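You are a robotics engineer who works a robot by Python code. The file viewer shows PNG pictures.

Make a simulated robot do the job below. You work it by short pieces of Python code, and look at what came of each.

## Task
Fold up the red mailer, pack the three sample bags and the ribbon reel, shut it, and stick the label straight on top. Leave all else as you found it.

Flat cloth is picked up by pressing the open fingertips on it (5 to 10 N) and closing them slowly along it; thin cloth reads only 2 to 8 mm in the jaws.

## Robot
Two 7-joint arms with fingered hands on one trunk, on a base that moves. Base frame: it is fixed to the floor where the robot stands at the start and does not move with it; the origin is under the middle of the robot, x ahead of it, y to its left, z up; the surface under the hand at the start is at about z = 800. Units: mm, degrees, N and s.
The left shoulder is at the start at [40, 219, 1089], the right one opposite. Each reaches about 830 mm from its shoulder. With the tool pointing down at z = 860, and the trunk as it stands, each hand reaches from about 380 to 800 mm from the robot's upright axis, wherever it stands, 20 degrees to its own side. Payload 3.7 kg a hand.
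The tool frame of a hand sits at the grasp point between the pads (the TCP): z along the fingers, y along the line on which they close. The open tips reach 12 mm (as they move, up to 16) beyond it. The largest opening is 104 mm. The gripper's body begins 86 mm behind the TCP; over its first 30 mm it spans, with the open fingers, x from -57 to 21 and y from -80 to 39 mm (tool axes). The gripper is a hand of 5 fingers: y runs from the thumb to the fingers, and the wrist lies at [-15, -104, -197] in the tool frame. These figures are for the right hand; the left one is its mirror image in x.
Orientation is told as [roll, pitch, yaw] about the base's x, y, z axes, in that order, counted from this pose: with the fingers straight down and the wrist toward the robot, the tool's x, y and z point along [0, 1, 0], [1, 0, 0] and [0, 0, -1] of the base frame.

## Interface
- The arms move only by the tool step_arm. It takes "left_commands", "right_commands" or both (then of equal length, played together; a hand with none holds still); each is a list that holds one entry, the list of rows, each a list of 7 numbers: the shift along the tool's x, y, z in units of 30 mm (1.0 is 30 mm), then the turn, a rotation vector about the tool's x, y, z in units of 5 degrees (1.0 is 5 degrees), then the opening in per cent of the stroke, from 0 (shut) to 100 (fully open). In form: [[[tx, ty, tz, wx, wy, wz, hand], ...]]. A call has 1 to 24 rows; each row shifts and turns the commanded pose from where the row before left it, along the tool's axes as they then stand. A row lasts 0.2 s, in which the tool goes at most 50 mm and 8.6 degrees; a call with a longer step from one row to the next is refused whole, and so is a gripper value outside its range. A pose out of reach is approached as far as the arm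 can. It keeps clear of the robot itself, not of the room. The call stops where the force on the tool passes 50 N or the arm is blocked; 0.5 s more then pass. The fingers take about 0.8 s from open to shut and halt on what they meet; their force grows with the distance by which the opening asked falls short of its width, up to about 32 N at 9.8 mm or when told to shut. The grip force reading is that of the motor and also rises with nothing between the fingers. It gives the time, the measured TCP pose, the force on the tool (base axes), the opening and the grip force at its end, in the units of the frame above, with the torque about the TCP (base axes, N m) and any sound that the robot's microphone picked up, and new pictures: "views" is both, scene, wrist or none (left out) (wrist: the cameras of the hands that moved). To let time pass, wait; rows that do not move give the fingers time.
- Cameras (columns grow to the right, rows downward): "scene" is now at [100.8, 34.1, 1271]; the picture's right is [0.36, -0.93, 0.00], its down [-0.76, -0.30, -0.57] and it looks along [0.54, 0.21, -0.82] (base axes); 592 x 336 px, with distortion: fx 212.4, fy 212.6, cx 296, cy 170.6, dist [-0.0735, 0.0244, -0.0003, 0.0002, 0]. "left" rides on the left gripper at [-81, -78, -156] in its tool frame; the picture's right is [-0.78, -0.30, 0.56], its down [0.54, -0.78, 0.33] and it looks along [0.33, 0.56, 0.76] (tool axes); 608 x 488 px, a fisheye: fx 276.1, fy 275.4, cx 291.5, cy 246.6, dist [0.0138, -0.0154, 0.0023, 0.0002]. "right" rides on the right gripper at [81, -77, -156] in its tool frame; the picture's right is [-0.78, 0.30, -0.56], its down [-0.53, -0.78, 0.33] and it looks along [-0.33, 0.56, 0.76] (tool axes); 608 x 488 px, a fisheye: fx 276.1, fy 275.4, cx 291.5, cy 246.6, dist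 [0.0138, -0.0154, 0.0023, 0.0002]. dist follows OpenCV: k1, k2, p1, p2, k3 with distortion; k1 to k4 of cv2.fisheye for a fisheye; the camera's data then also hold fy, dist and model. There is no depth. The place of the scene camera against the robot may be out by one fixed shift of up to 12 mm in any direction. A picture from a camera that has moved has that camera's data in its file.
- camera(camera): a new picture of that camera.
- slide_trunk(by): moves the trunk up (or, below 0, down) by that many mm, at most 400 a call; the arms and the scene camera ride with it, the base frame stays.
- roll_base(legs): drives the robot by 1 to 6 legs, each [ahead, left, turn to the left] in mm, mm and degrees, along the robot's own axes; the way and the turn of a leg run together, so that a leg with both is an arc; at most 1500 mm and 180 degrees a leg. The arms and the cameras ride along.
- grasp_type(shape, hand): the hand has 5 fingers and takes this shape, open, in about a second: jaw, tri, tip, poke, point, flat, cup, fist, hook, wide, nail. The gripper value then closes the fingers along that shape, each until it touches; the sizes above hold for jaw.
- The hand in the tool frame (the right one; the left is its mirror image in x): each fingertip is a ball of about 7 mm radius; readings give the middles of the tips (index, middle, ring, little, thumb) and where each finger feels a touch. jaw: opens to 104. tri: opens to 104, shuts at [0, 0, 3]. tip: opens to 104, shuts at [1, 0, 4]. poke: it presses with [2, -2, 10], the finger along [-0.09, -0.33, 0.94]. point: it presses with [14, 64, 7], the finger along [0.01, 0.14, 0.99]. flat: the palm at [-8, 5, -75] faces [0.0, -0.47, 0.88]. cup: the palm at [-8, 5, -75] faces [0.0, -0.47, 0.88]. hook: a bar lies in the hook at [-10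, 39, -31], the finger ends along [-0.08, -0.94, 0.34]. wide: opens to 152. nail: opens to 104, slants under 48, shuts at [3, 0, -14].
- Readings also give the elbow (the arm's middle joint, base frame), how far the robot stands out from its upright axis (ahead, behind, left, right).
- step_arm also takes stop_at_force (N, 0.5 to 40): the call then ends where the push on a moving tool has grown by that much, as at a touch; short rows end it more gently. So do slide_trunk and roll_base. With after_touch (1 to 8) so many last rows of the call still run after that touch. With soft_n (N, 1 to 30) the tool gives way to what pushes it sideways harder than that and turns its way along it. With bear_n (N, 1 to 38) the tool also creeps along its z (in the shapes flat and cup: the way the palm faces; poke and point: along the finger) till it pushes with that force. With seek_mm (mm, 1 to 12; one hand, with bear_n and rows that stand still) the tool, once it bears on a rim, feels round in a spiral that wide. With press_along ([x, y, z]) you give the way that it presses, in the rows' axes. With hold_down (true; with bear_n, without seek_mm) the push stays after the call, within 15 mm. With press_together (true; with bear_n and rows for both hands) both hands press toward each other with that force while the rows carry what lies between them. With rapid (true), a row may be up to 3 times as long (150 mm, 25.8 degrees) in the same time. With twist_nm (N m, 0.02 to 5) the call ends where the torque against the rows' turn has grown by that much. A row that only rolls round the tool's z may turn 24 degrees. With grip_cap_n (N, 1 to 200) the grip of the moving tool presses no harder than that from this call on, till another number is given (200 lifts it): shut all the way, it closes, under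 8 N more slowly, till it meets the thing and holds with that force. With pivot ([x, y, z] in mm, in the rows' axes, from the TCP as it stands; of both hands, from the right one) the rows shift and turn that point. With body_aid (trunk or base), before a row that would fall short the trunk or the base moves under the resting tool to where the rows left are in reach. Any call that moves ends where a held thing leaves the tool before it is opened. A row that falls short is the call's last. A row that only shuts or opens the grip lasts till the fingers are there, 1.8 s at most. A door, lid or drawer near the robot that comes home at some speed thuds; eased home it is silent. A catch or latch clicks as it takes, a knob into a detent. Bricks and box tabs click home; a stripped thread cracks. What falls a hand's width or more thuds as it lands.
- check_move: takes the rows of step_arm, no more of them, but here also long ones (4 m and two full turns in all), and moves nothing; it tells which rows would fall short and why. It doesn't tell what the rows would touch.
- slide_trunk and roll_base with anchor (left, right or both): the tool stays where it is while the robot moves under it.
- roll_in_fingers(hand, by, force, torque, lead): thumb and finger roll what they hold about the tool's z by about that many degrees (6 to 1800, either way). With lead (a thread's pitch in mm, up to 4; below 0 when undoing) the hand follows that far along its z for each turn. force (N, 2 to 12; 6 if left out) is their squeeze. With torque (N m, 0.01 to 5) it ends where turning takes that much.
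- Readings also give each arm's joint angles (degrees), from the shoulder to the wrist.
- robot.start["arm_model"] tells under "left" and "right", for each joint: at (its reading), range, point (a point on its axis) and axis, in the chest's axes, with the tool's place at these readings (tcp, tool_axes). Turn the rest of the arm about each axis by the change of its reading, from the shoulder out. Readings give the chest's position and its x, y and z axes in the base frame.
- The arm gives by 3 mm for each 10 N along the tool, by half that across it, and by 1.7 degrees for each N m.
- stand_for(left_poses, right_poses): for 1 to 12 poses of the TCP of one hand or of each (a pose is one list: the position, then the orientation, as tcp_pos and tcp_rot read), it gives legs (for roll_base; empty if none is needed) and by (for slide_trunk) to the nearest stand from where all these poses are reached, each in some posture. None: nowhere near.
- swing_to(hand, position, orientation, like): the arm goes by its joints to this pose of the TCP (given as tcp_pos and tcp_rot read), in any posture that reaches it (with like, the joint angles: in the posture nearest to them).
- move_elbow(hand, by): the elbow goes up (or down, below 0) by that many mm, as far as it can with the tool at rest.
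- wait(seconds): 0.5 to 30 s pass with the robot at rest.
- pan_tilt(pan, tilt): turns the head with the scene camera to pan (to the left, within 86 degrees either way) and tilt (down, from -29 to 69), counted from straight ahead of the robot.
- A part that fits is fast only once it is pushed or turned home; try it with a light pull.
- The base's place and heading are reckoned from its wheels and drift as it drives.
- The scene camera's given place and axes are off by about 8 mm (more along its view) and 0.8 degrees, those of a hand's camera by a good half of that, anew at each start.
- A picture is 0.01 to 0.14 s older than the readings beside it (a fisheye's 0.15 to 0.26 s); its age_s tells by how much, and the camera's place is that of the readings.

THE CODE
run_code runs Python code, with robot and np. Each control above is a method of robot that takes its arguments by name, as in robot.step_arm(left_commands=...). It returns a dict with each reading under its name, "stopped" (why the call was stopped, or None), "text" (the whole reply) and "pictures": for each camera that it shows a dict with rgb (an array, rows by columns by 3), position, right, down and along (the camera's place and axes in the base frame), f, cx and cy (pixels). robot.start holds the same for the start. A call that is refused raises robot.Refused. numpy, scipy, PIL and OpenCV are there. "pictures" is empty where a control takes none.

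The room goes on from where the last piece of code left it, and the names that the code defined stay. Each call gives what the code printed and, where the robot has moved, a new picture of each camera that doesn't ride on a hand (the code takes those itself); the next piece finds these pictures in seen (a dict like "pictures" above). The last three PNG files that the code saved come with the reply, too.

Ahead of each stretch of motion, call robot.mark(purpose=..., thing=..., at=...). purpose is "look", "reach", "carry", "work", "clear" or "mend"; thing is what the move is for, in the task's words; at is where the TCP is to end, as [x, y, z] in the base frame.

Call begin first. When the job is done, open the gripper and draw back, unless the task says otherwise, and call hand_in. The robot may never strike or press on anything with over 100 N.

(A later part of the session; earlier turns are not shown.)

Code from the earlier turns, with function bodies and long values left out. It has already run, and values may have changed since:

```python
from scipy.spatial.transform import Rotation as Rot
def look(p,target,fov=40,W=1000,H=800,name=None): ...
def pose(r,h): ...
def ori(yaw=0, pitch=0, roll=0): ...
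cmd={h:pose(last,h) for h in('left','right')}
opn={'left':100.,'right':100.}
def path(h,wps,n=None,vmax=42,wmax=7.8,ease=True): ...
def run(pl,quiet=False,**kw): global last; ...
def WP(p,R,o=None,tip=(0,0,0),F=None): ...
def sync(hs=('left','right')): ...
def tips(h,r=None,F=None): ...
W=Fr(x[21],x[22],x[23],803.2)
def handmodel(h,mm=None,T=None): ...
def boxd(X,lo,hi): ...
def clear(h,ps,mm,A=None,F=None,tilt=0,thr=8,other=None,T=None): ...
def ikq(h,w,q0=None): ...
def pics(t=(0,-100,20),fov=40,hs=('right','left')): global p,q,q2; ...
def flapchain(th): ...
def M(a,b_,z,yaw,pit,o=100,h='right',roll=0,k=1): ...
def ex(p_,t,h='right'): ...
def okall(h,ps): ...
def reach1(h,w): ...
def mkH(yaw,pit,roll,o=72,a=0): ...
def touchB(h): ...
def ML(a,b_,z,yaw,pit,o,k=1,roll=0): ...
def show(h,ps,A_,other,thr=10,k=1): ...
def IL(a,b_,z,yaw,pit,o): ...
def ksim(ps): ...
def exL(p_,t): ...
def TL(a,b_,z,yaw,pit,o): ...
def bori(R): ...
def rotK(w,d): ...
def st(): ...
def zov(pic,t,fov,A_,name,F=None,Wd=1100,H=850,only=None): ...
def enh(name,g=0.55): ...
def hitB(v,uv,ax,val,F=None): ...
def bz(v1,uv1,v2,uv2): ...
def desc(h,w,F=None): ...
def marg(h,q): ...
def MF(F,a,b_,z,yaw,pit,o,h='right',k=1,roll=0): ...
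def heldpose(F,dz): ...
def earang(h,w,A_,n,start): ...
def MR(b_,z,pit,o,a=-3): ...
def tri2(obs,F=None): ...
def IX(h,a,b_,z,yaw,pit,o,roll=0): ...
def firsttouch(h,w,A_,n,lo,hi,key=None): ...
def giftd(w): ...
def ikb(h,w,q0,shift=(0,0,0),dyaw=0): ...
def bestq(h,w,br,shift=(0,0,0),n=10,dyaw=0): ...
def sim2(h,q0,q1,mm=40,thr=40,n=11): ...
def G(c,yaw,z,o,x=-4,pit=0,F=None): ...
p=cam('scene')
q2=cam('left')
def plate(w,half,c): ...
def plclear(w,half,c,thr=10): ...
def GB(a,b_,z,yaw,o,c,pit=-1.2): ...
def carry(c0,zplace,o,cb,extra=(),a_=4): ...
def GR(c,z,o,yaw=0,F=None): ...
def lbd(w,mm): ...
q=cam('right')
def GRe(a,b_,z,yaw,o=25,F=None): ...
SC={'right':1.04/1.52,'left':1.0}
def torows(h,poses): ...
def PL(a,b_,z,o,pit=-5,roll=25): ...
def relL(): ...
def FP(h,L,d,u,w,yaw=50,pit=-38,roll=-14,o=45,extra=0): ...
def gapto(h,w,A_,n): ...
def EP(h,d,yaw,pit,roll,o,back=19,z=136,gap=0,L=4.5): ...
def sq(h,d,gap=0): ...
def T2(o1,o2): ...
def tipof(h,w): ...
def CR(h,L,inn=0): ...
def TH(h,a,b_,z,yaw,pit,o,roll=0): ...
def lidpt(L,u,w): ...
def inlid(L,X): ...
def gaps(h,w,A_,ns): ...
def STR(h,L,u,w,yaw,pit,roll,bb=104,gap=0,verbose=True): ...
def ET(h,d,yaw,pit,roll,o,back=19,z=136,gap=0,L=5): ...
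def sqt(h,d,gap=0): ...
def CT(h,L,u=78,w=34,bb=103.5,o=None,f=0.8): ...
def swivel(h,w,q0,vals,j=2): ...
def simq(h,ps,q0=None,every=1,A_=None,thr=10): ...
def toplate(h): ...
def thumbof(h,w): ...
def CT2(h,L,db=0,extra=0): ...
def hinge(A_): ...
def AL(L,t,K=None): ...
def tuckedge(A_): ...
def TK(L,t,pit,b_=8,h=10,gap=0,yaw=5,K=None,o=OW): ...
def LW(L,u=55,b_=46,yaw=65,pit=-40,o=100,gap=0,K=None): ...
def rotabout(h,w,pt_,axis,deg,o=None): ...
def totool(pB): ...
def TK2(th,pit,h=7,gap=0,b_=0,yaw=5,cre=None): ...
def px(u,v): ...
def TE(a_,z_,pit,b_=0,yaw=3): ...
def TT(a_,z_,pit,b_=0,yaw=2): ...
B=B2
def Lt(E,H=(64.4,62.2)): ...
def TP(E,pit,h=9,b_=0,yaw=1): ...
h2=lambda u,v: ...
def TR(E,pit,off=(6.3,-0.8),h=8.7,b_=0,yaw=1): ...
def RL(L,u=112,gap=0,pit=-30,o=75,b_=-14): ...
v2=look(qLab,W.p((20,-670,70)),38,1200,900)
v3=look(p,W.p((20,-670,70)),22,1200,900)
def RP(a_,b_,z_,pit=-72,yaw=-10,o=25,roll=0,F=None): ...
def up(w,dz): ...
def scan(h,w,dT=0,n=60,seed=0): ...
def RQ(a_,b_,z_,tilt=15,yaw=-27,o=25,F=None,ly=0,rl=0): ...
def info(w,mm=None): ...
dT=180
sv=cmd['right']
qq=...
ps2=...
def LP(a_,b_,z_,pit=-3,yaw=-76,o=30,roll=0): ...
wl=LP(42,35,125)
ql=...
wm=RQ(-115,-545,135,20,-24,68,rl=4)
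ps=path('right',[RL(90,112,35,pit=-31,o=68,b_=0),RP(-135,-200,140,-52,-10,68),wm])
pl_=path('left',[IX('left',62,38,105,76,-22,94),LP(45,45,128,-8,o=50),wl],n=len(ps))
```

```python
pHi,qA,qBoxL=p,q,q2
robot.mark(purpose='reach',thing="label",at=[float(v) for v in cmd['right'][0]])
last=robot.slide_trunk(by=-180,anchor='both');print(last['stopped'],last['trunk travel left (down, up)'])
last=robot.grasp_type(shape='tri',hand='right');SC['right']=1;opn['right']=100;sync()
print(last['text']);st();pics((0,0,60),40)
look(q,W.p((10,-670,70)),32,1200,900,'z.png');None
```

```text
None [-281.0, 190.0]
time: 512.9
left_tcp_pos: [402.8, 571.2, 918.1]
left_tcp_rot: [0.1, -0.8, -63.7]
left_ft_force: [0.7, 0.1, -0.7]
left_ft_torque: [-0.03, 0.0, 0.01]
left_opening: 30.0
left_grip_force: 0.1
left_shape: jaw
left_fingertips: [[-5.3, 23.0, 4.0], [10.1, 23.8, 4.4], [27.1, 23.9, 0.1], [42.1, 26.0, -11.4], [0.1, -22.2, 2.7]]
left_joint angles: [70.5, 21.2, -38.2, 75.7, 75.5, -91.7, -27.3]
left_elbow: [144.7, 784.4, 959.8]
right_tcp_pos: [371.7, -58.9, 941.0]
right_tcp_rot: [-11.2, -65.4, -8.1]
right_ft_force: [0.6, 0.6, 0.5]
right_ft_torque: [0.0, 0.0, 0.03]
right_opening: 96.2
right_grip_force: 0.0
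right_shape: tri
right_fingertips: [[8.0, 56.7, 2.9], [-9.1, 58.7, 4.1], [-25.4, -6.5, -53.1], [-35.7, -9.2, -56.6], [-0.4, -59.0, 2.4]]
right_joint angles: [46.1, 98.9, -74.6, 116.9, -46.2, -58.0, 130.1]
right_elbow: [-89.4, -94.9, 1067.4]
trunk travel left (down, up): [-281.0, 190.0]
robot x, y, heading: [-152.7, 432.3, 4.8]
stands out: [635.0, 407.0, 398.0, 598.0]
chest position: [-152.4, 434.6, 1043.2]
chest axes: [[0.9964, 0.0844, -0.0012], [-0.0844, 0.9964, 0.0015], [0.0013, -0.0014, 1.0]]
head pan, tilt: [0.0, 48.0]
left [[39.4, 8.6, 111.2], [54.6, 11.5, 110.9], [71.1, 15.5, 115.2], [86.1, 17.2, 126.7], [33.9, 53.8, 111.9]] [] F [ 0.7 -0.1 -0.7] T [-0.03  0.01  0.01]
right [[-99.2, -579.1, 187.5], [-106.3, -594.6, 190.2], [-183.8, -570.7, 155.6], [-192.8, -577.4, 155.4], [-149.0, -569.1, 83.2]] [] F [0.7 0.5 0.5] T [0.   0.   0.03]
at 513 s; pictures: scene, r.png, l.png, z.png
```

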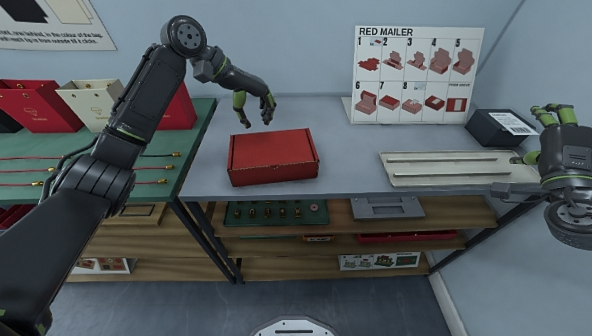

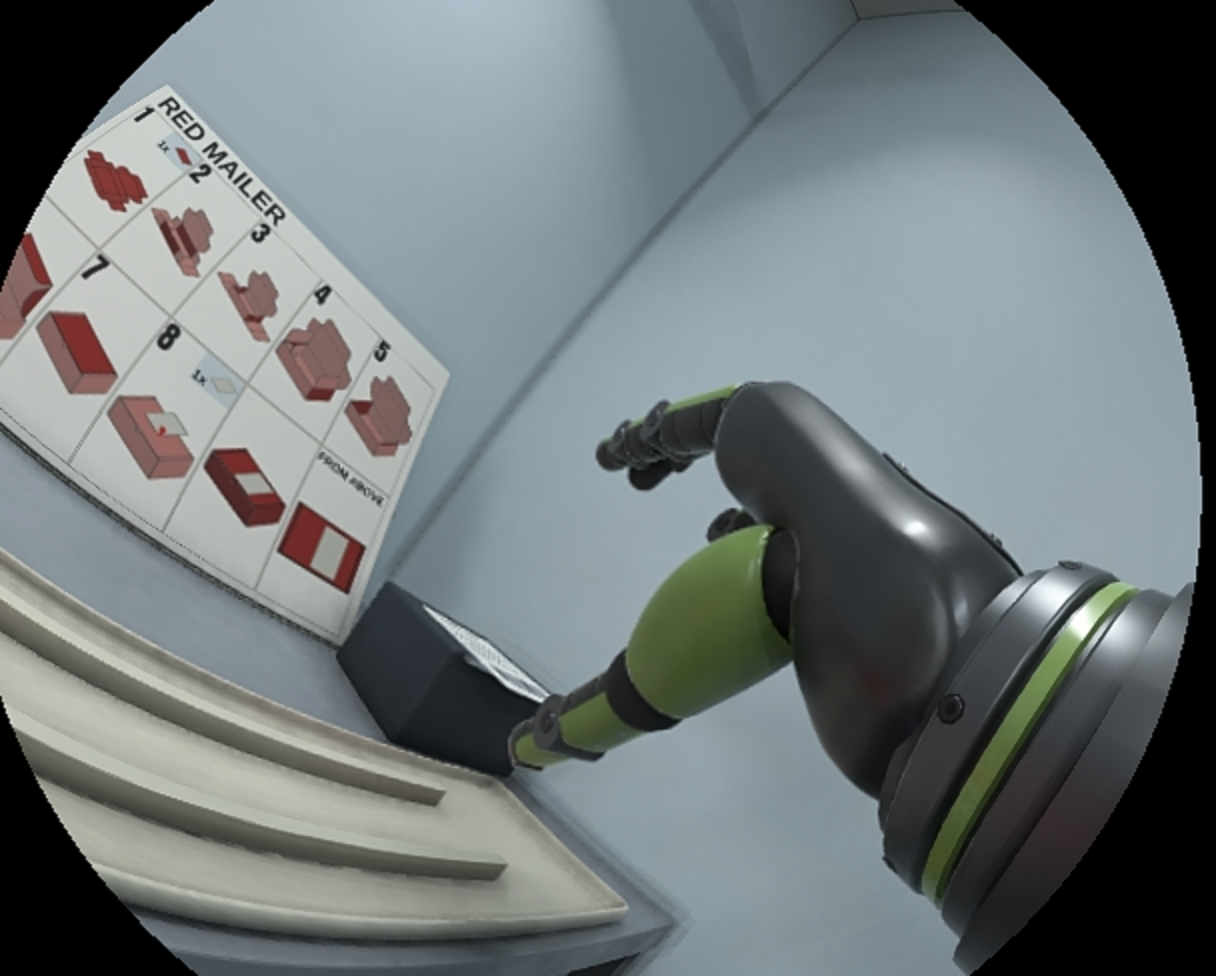

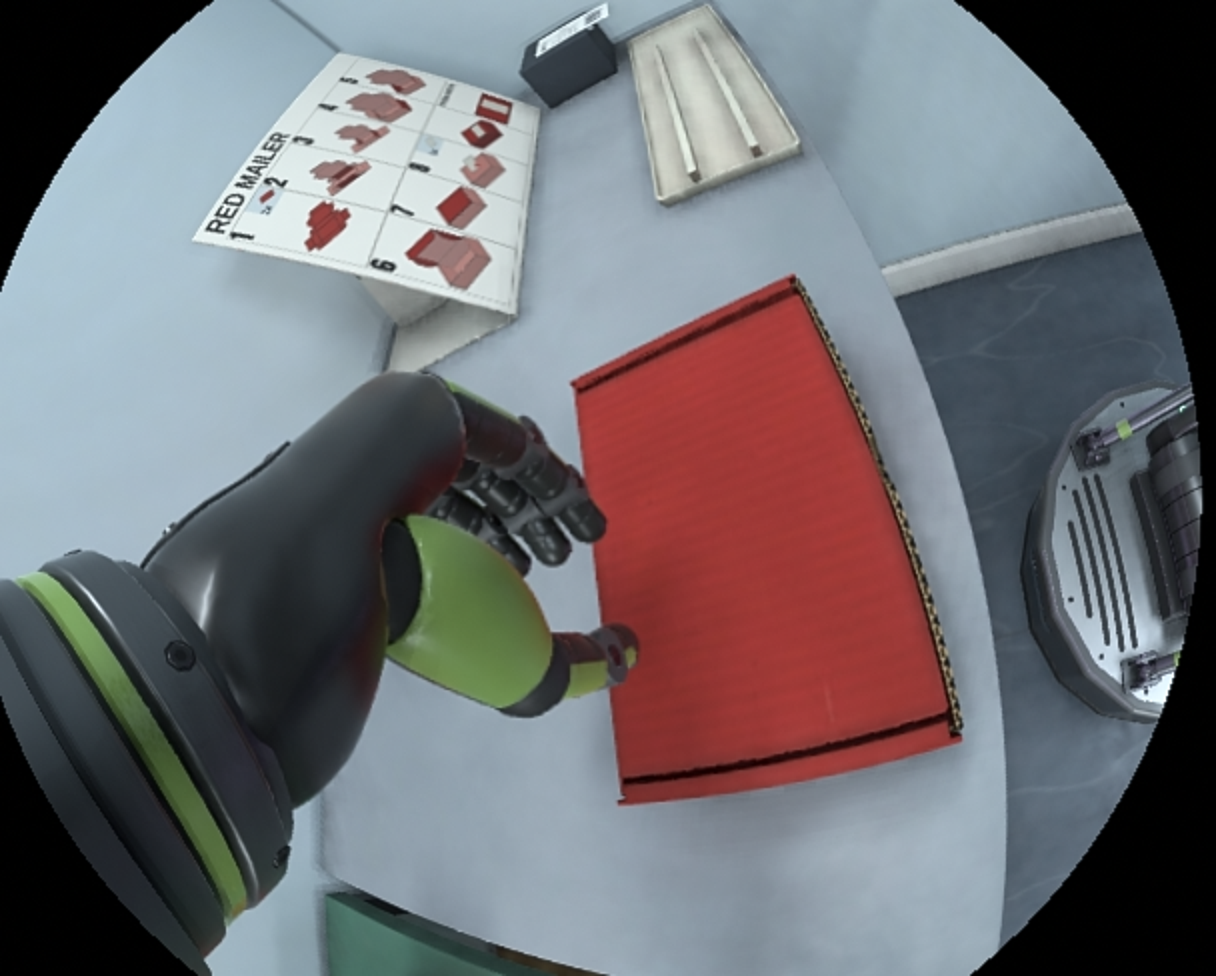

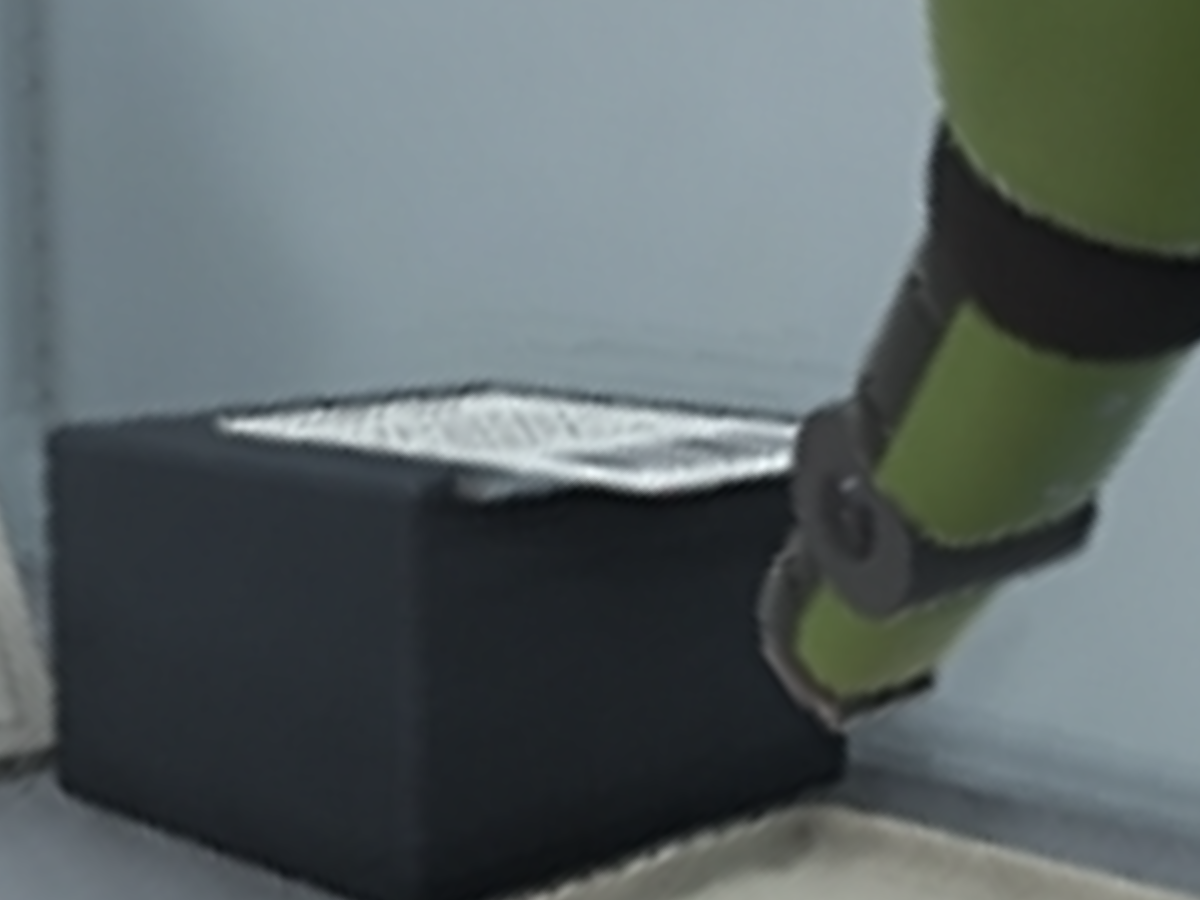

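```python
qB=q
v6=look(q,W.p((10,-670,70)),32,1200,900);v7=look(q2,W.p((20,-670,60)),16,1200,900,'c1.png');v8=look(p,W.p((20,-670,70)),22,1200,900,'c2.png')
print('BL',tri2([(v2,268,343),(v6,220,424)],W),tri2([(v3,392,422),(v6,220,424)],W))
print('BR',tri2([(v2,628,263),(v6,493,394)],W),tri2([(v3,540,327),(v6,493,394)],W))
print('FL',tri2([(v3,680,545),(v6,645,489)],W))
print('disp FL',tri2([(v2,345,583),(v6,418,490)],W),'bar',tri2([(v2,422,585),(v6,470,488)],W))
for z_ in(72,74,76,78): print(z_,[hitB(v6,uv,2,z_,W)[:2].tolist() for uv in[(220,424),(493,394),(645,489),(790,462)]])
```

```text
BL (array([  83. , -638.9,   71.9]), array([0.7, 0.7])) (array([  82.3, -640. ,   71.7]), array([0.9, 0.9]))
BR (array([  88.5, -717.6,   70.9]), array([0.2, 0.2])) (array([  81.1, -714.1,   72.3]), array([2.4, 2.4]))
FL (array([ -31.7, -638.7,   71.1]), array([1.7, 1.7]))
disp FL (array([   2.3, -618.7,   69.5]), array([0.6, 0.6])) bar (array([  -0.8, -628.2,   68.6]), array([0.3, 0.3]))
72 [[78.4, -636.2], [79.9, -709.7], [-36.2, -631.4], [-33.7, -670.1]]
74 [[64.9, -626.3], [66.2, -696.8], [-45.0, -621.7], [-42.6, -658.8]]
76 [[51.3, -616.4], [52.6, -683.8], [-53.9, -612.0], [-51.5, -647.5]]
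78 [[37.7, -606.6], [39.0, -670.9], [-62.7, -602.3], [-60.4, -636.2]]
at 513 s; pictures: c1.png, c2.png
```

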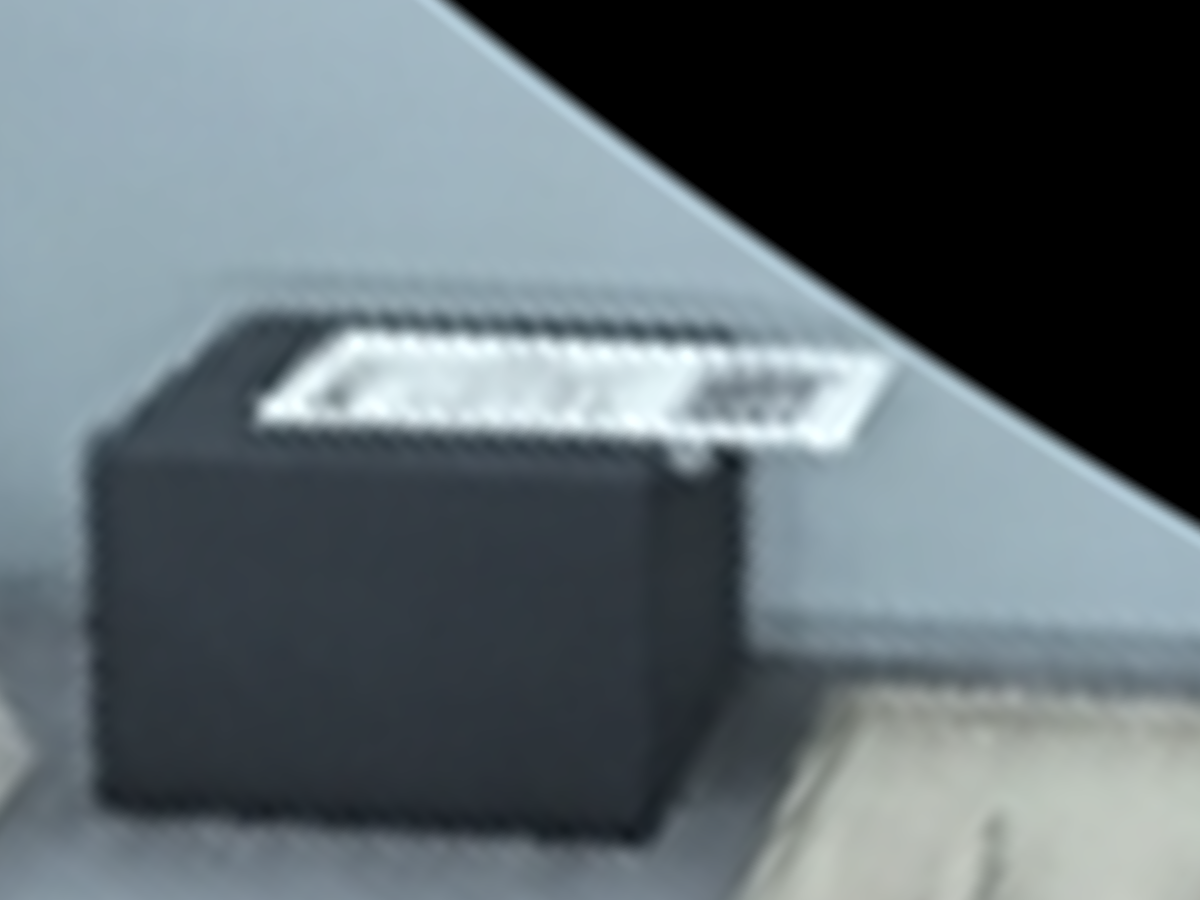

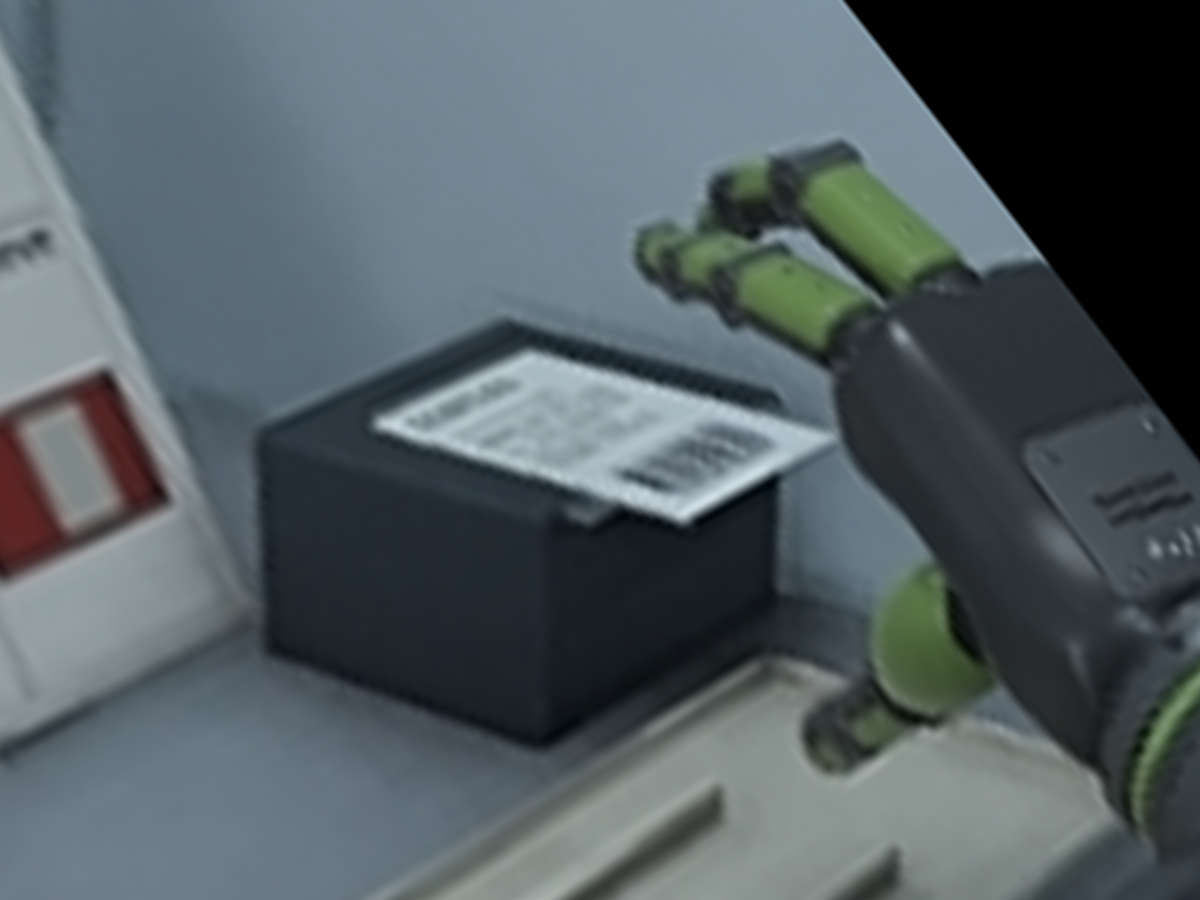

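```python
kwq=dict(tilt=16,yaw=-24,rl=8)
ps=path('right',[RQ(-85,-630,88,18,-24,45,rl=7),RQ(-47,-669,72,o=22,**kwq)],vmax=30)
simq('right',ps,every=2);print(info(ps[-1]));wg=RQ(-19,-672,71.5,o=22,**kwq);print(info(wg))
if okall('right',ps+[wg]):
    robot.mark(purpose='reach',thing="label",at=[float(v) for v in wg[0]])
    run({'right':ps});print(np.round(tips('right'),1));pics((0,0,60),40)
    v9=look(q,W.p((-10,-670,70)),40,1200,900,'z.png');v7=look(q2,W.p((-10,-670,60)),16,1200,900,'l.png')
```

```text
idx [-100. -590.  180.] mid [-108. -605.  182.] thb [-148. -578.   80.] ori [-10. -66. -21.] o 94 | [ 46.  98. -75. 115. -48. -58. 132.] | 
  idx [ -98. -630.  145.] mid [-106. -645.  146.] thb [-133. -619.   67.] ori [ -7. -66. -25.] o 70 | [ 45.  95. -77. 104. -53. -56. 142.] | 
  idx [ -88. -666.  115.] mid [ -96. -680.  115.] thb [-112. -659.   59.] ori [ -3. -67. -29.] o 45 | [ 45.  90. -77.  93. -58. -53. 150.] | 
  idx [ -65. -700.   93.] mid [ -74. -714.   92.] thb [ -82. -696.   54.] ori [  1. -68. -32.] o 26 | [ 46.  82. -76.  79. -64. -49. 158.] | 
  idx [ -59. -707.   89.] mid [ -67. -721.   88.] thb [ -74. -704.   54.] ori [  2. -68. -33.] o 22 | [ 47.  80. -76.  75. -66. -48. 160.] | 
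wrist [-256. -587.   50.] cam [-172. -521.   60.] disp idx 30 wall 38 tray cam 26 table cam 37
wrist [-228. -590.   49.] cam [-144. -524.   60.] disp idx 8 wall 35 tray cam 17 table cam 33
right W [ -48.8 -665.2   74.7] err [0.8 2.7 1.6] 0.2 F [-0.5 -0.2  0.2] open 26.3 grip 7.6
time: 515.2 | right joints allow a turn about the tool's z of: [290.0, -40.0]
[[ -35.2 -661.7   90.5]
 [ -43.8 -677.5   91.6]
 [-108.8 -664.8   88.6]
 [-119.1 -672.5   89.9]
 [ -52.5 -662.8   58. ]]
at 515 s; pictures: scene, r.png, z.png, l.png
```

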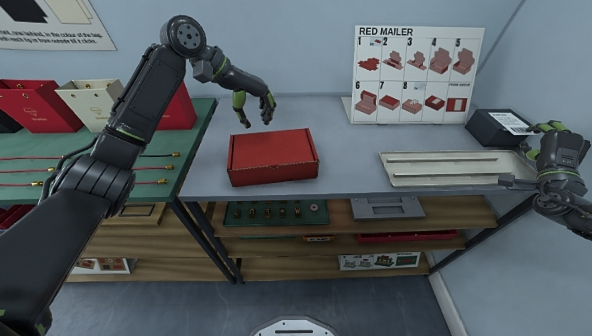

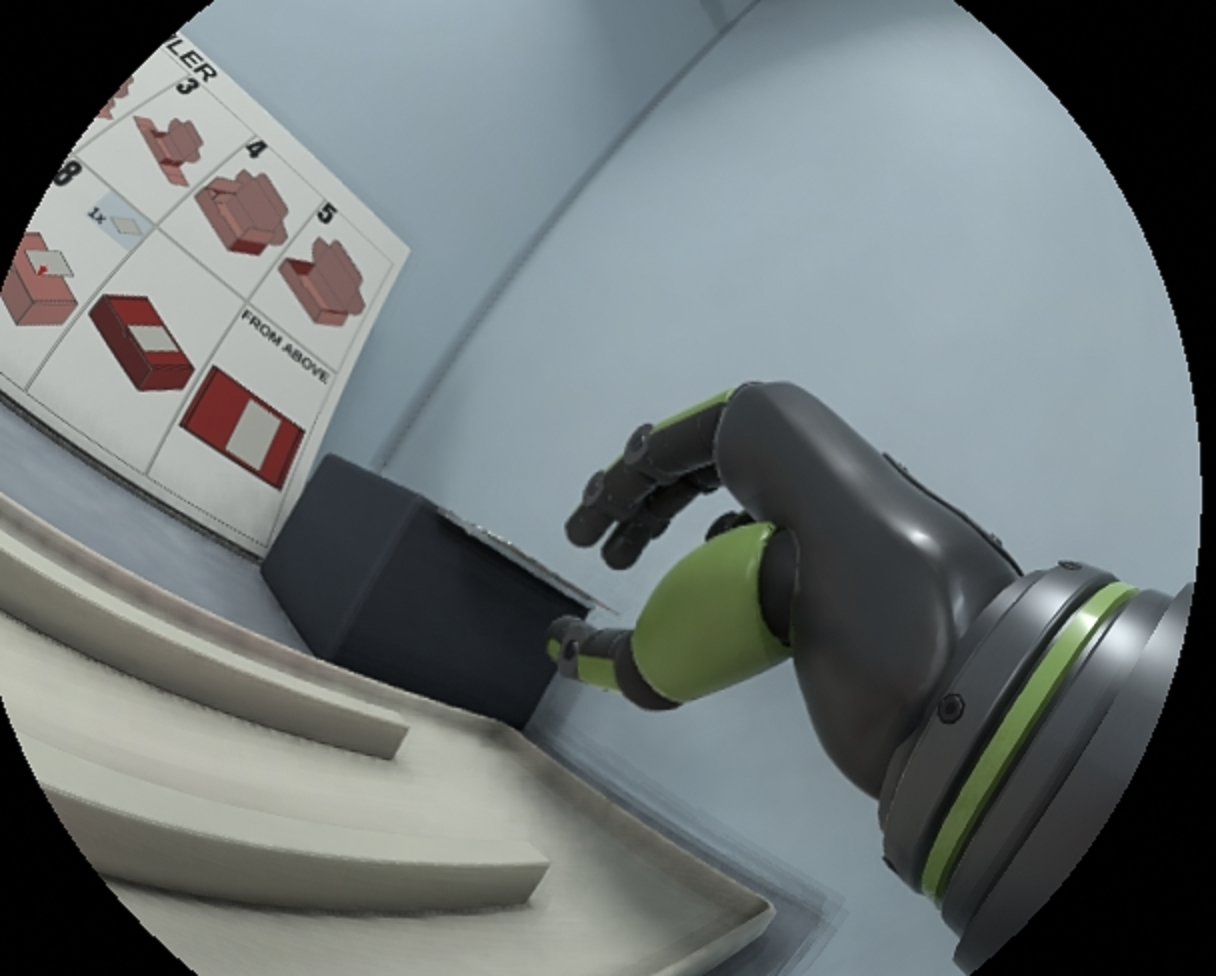

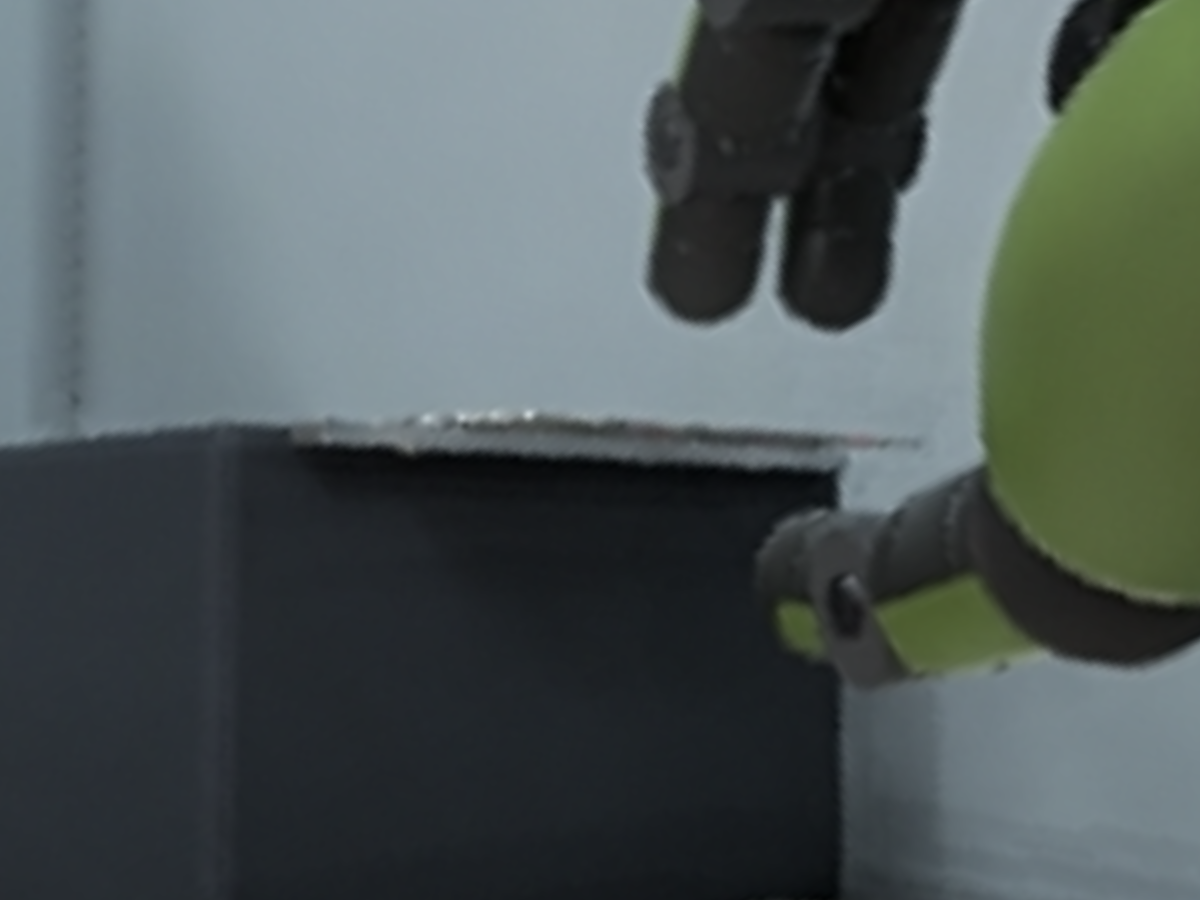

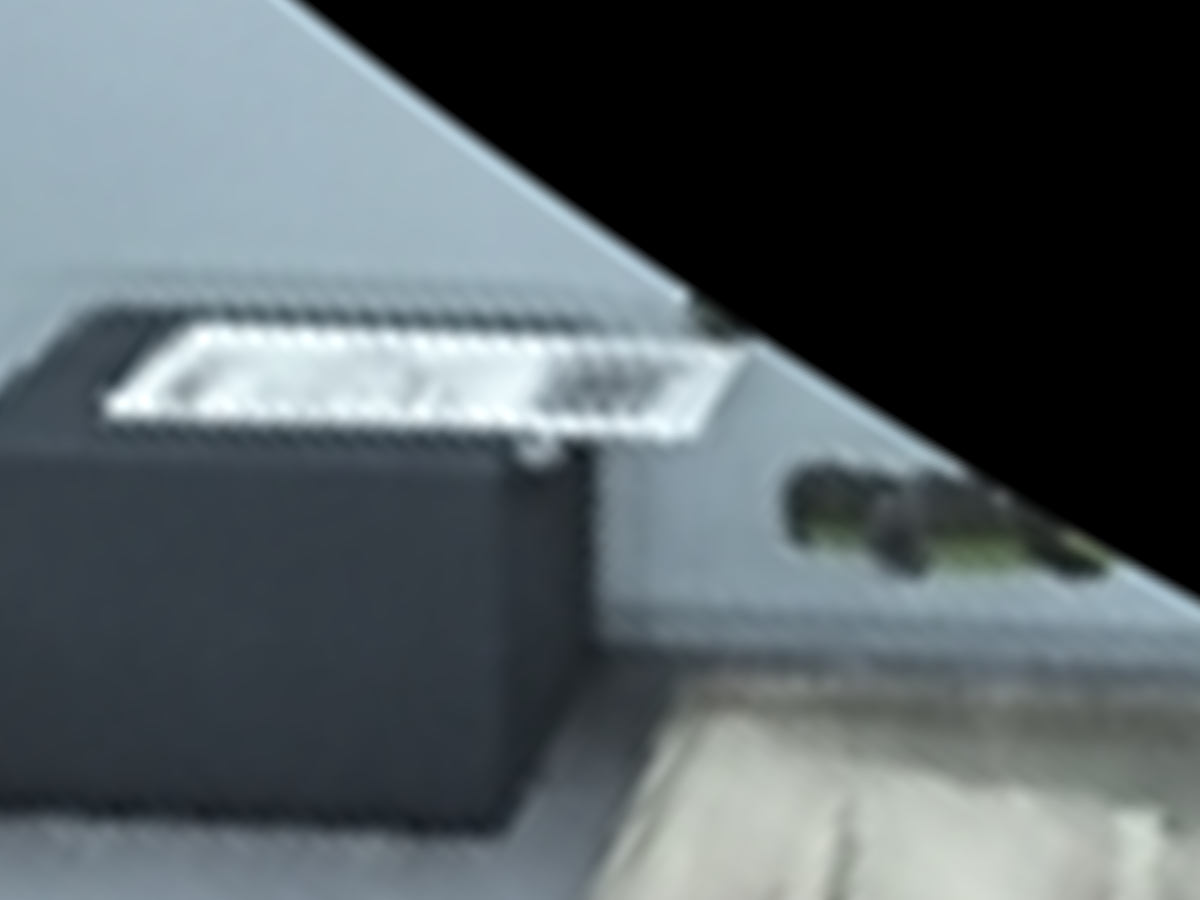

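```python
sync(['right'])
wg=RQ(-18.5,-671,72.3,o=20,**kwq)
ps=path('right',[wg],vmax=10)
robot.mark(purpose='reach',thing="label",at=[float(v) for v in wg[0]])
run({'right':ps},stop_at_force=4);print(np.round(tips('right'),1))
e=W.inv(pose(last,'right')[0]+pose(last,'right')[1]@[0,0,3]);print('pinch point',e)
if not last['stopped'] and abs(e[2]-72.3)<2.2 and abs(e[0]+18.5)<3:
    run({'right':[(cmd['right'][0],cmd['right'][1],0)]*2},grip_cap_n=8);print(np.round(tips('right'),1))
pics((0,0,60),40)
v9=look(q,W.p((-10,-670,70)),40,1200,900,'z.png');v8=look(p,W.p((10,-670,70)),22,1200,900,'l.png')
```

```text
right W [ -23.7 -672.1   73.2] err [-2.7 -2.3 -0.2] 0.3 F [-0.3  0.7 -0.5] open 20.1 grip 0.0
time: 516.9 | right joints allow a turn about the tool's z of: [280.0, -30.0]
[[ -11.6 -668.3   88.2]
 [ -18.  -684.5   87.3]
 [ -83.3 -671.3   87. ]
 [ -94.1 -679.5   88.4]
 [ -27.2 -670.1   55.7]]
pinch point [ -21.20424238 -673.25673706   72.08618325]
right W [ -23.1 -671.    73.2] err [-2.1 -1.2 -0.2] 0.3 F [-1.  -1.2  2. ] open 0.0 grip 8.0
time: 518.4 | left_mean force: [-0.13, -0.05, 0.06] | right_mean force: [-0.19, 0.04, 0.69] | right_touch: [[7.4, 2.4, 6.1], [-8.2, 2.1, 5.8], -, -, [0.5, -0.6, -2.2]] | right joints allow a turn about the tool's z of: [280.0, -30.0]
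[[ -12.6 -667.9   78.3]
 [ -21.1 -681.2   78.7]
 [ -84.6 -669.3   88.5]
 [ -96.2 -676.8   89.3]
 [ -23.2 -671.    66.8]]
at 518 s; pictures: scene, r.png, z.png, l.png
```

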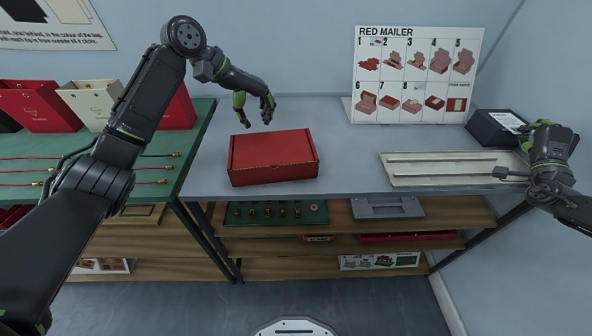

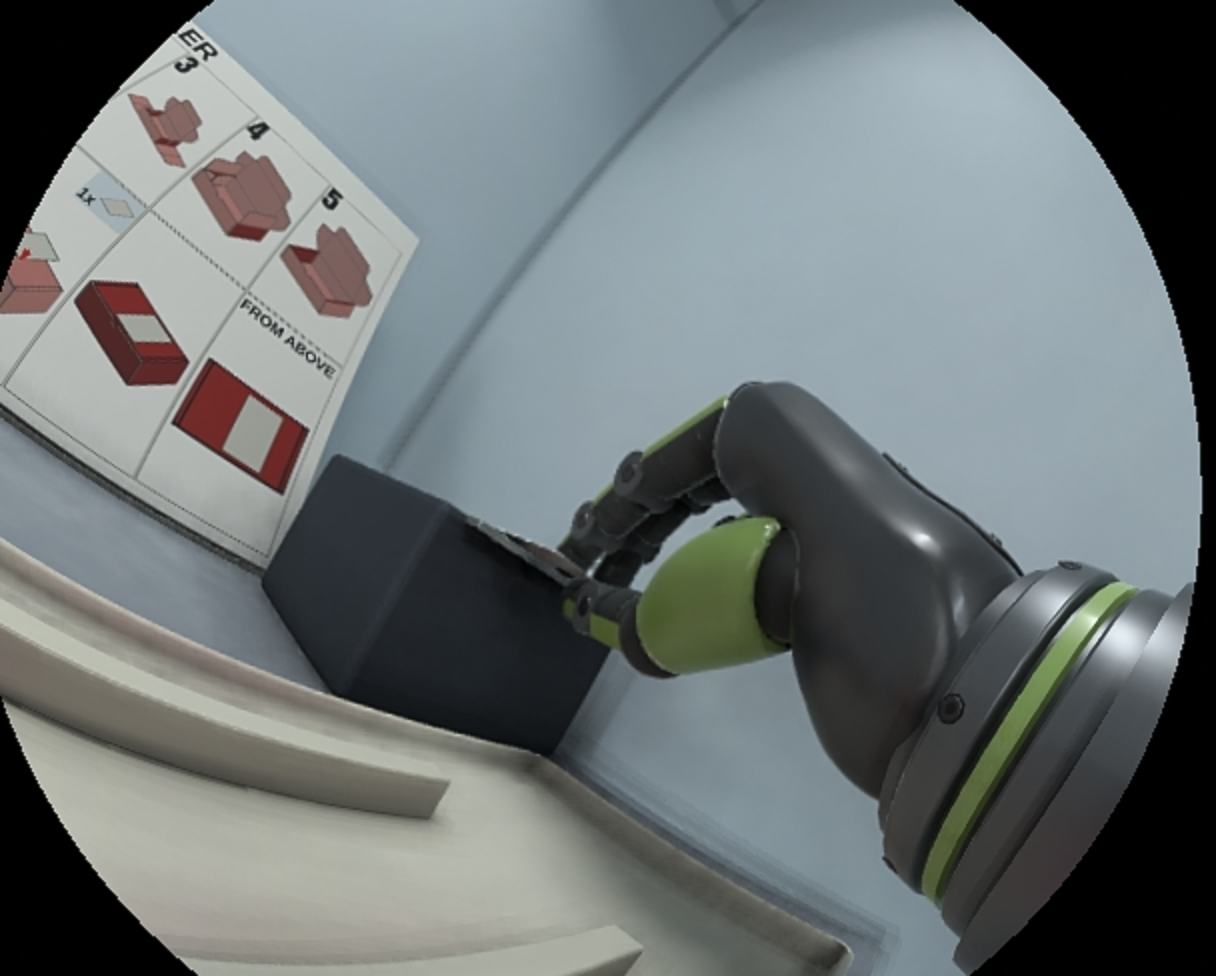

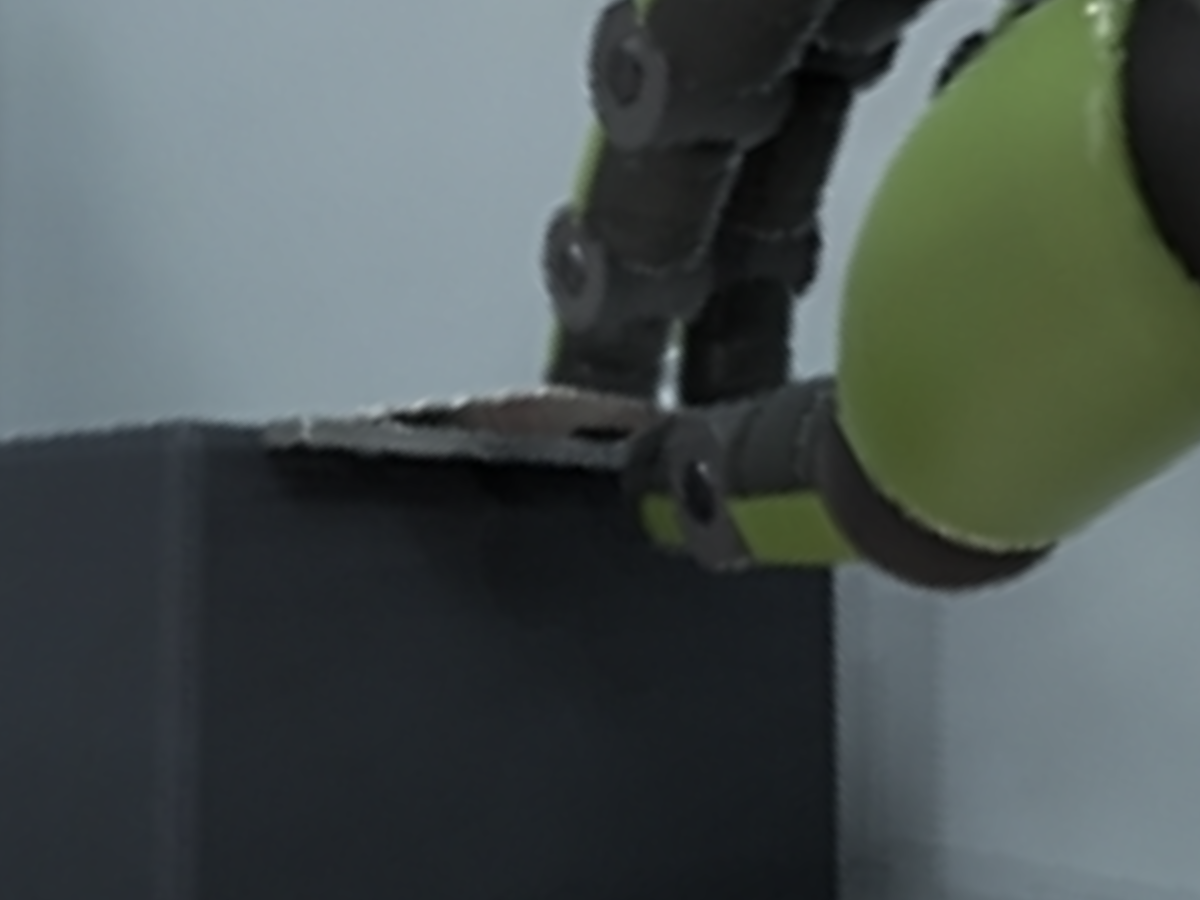

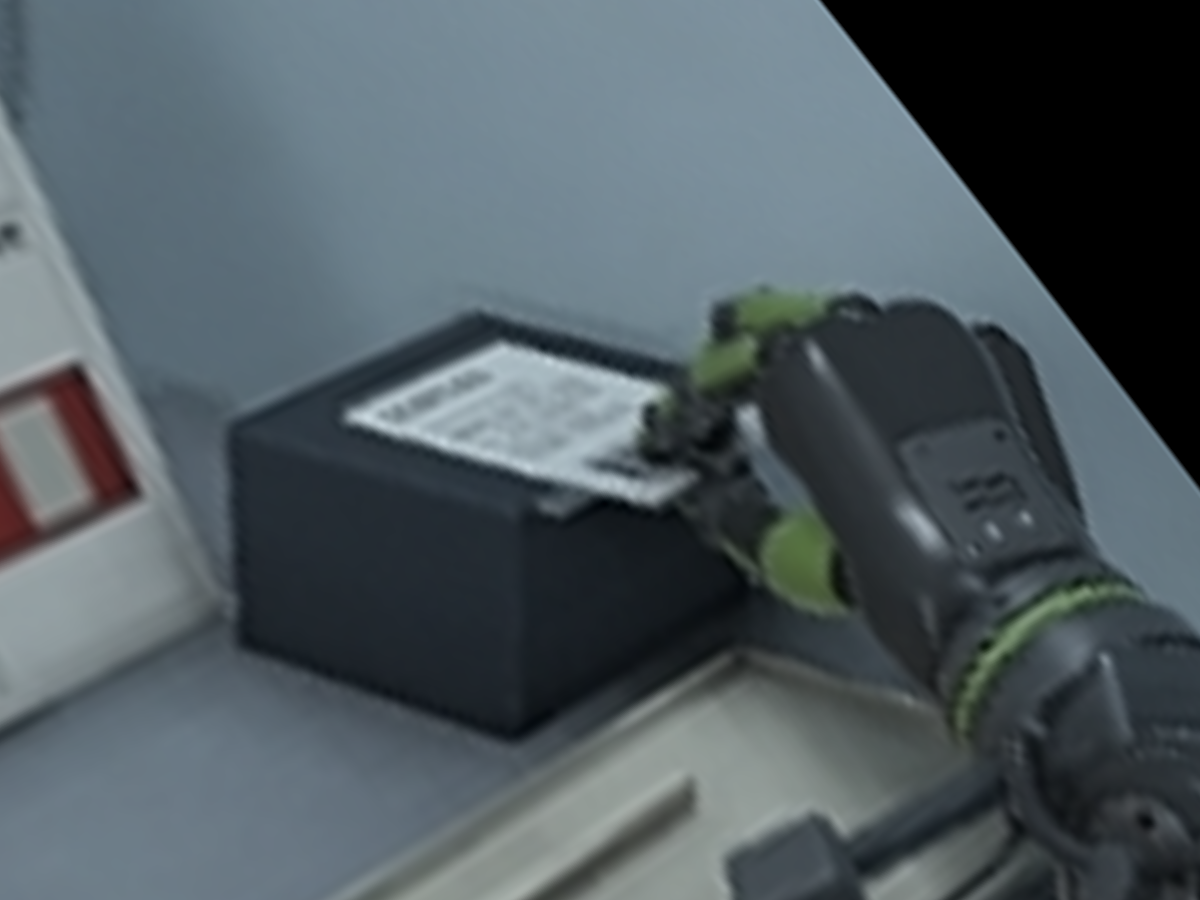

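```python
kwp=dict(kwq,o=0)
ps=path('right',[RQ(-20,-671,88,**kwp),RQ(-30,-669,112,**kwp),RQ(-45,-662,135,tilt=17,yaw=-24,rl=5,o=0)],vmax=7)
if okall('right',ps):
    robot.mark(purpose='carry',thing="label",at=[float(v) for v in ps[-1][0]])
    run({'right':ps},stop_at_force=6);print(np.round(tips('right'),1))
pics((0,0,60),40)
v9=look(q,W.p((0,-670,100)),50,1200,900,'z.png');v8=look(p,W.p((0,-670,100)),24,1200,900,'l.png')
```

```text
right W [ -47.9 -661.4  134.5] err [-0.3 -0.6 -1.6] 0.1 F [ 0.  -0.6 -0.6] open 0.0 grip 7.7
time: 521.8 | right_touch: [[9.1, 0.3, 3.9], [-8.8, 1.0, 3.2], -, -, [0.0, 0.1, 2.5]] | right joints allow a turn about the tool's z of: [300.0, -30.0]
[[ -39.4 -655.2  137.2]
 [ -46.8 -670.9  140.4]
 [-114.1 -657.2  155.1]
 [-125.  -666.4  156.7]
 [ -47.1 -661.6  128.5]]
at 522 s; pictures: scene, r.png, z.png, l.png
```

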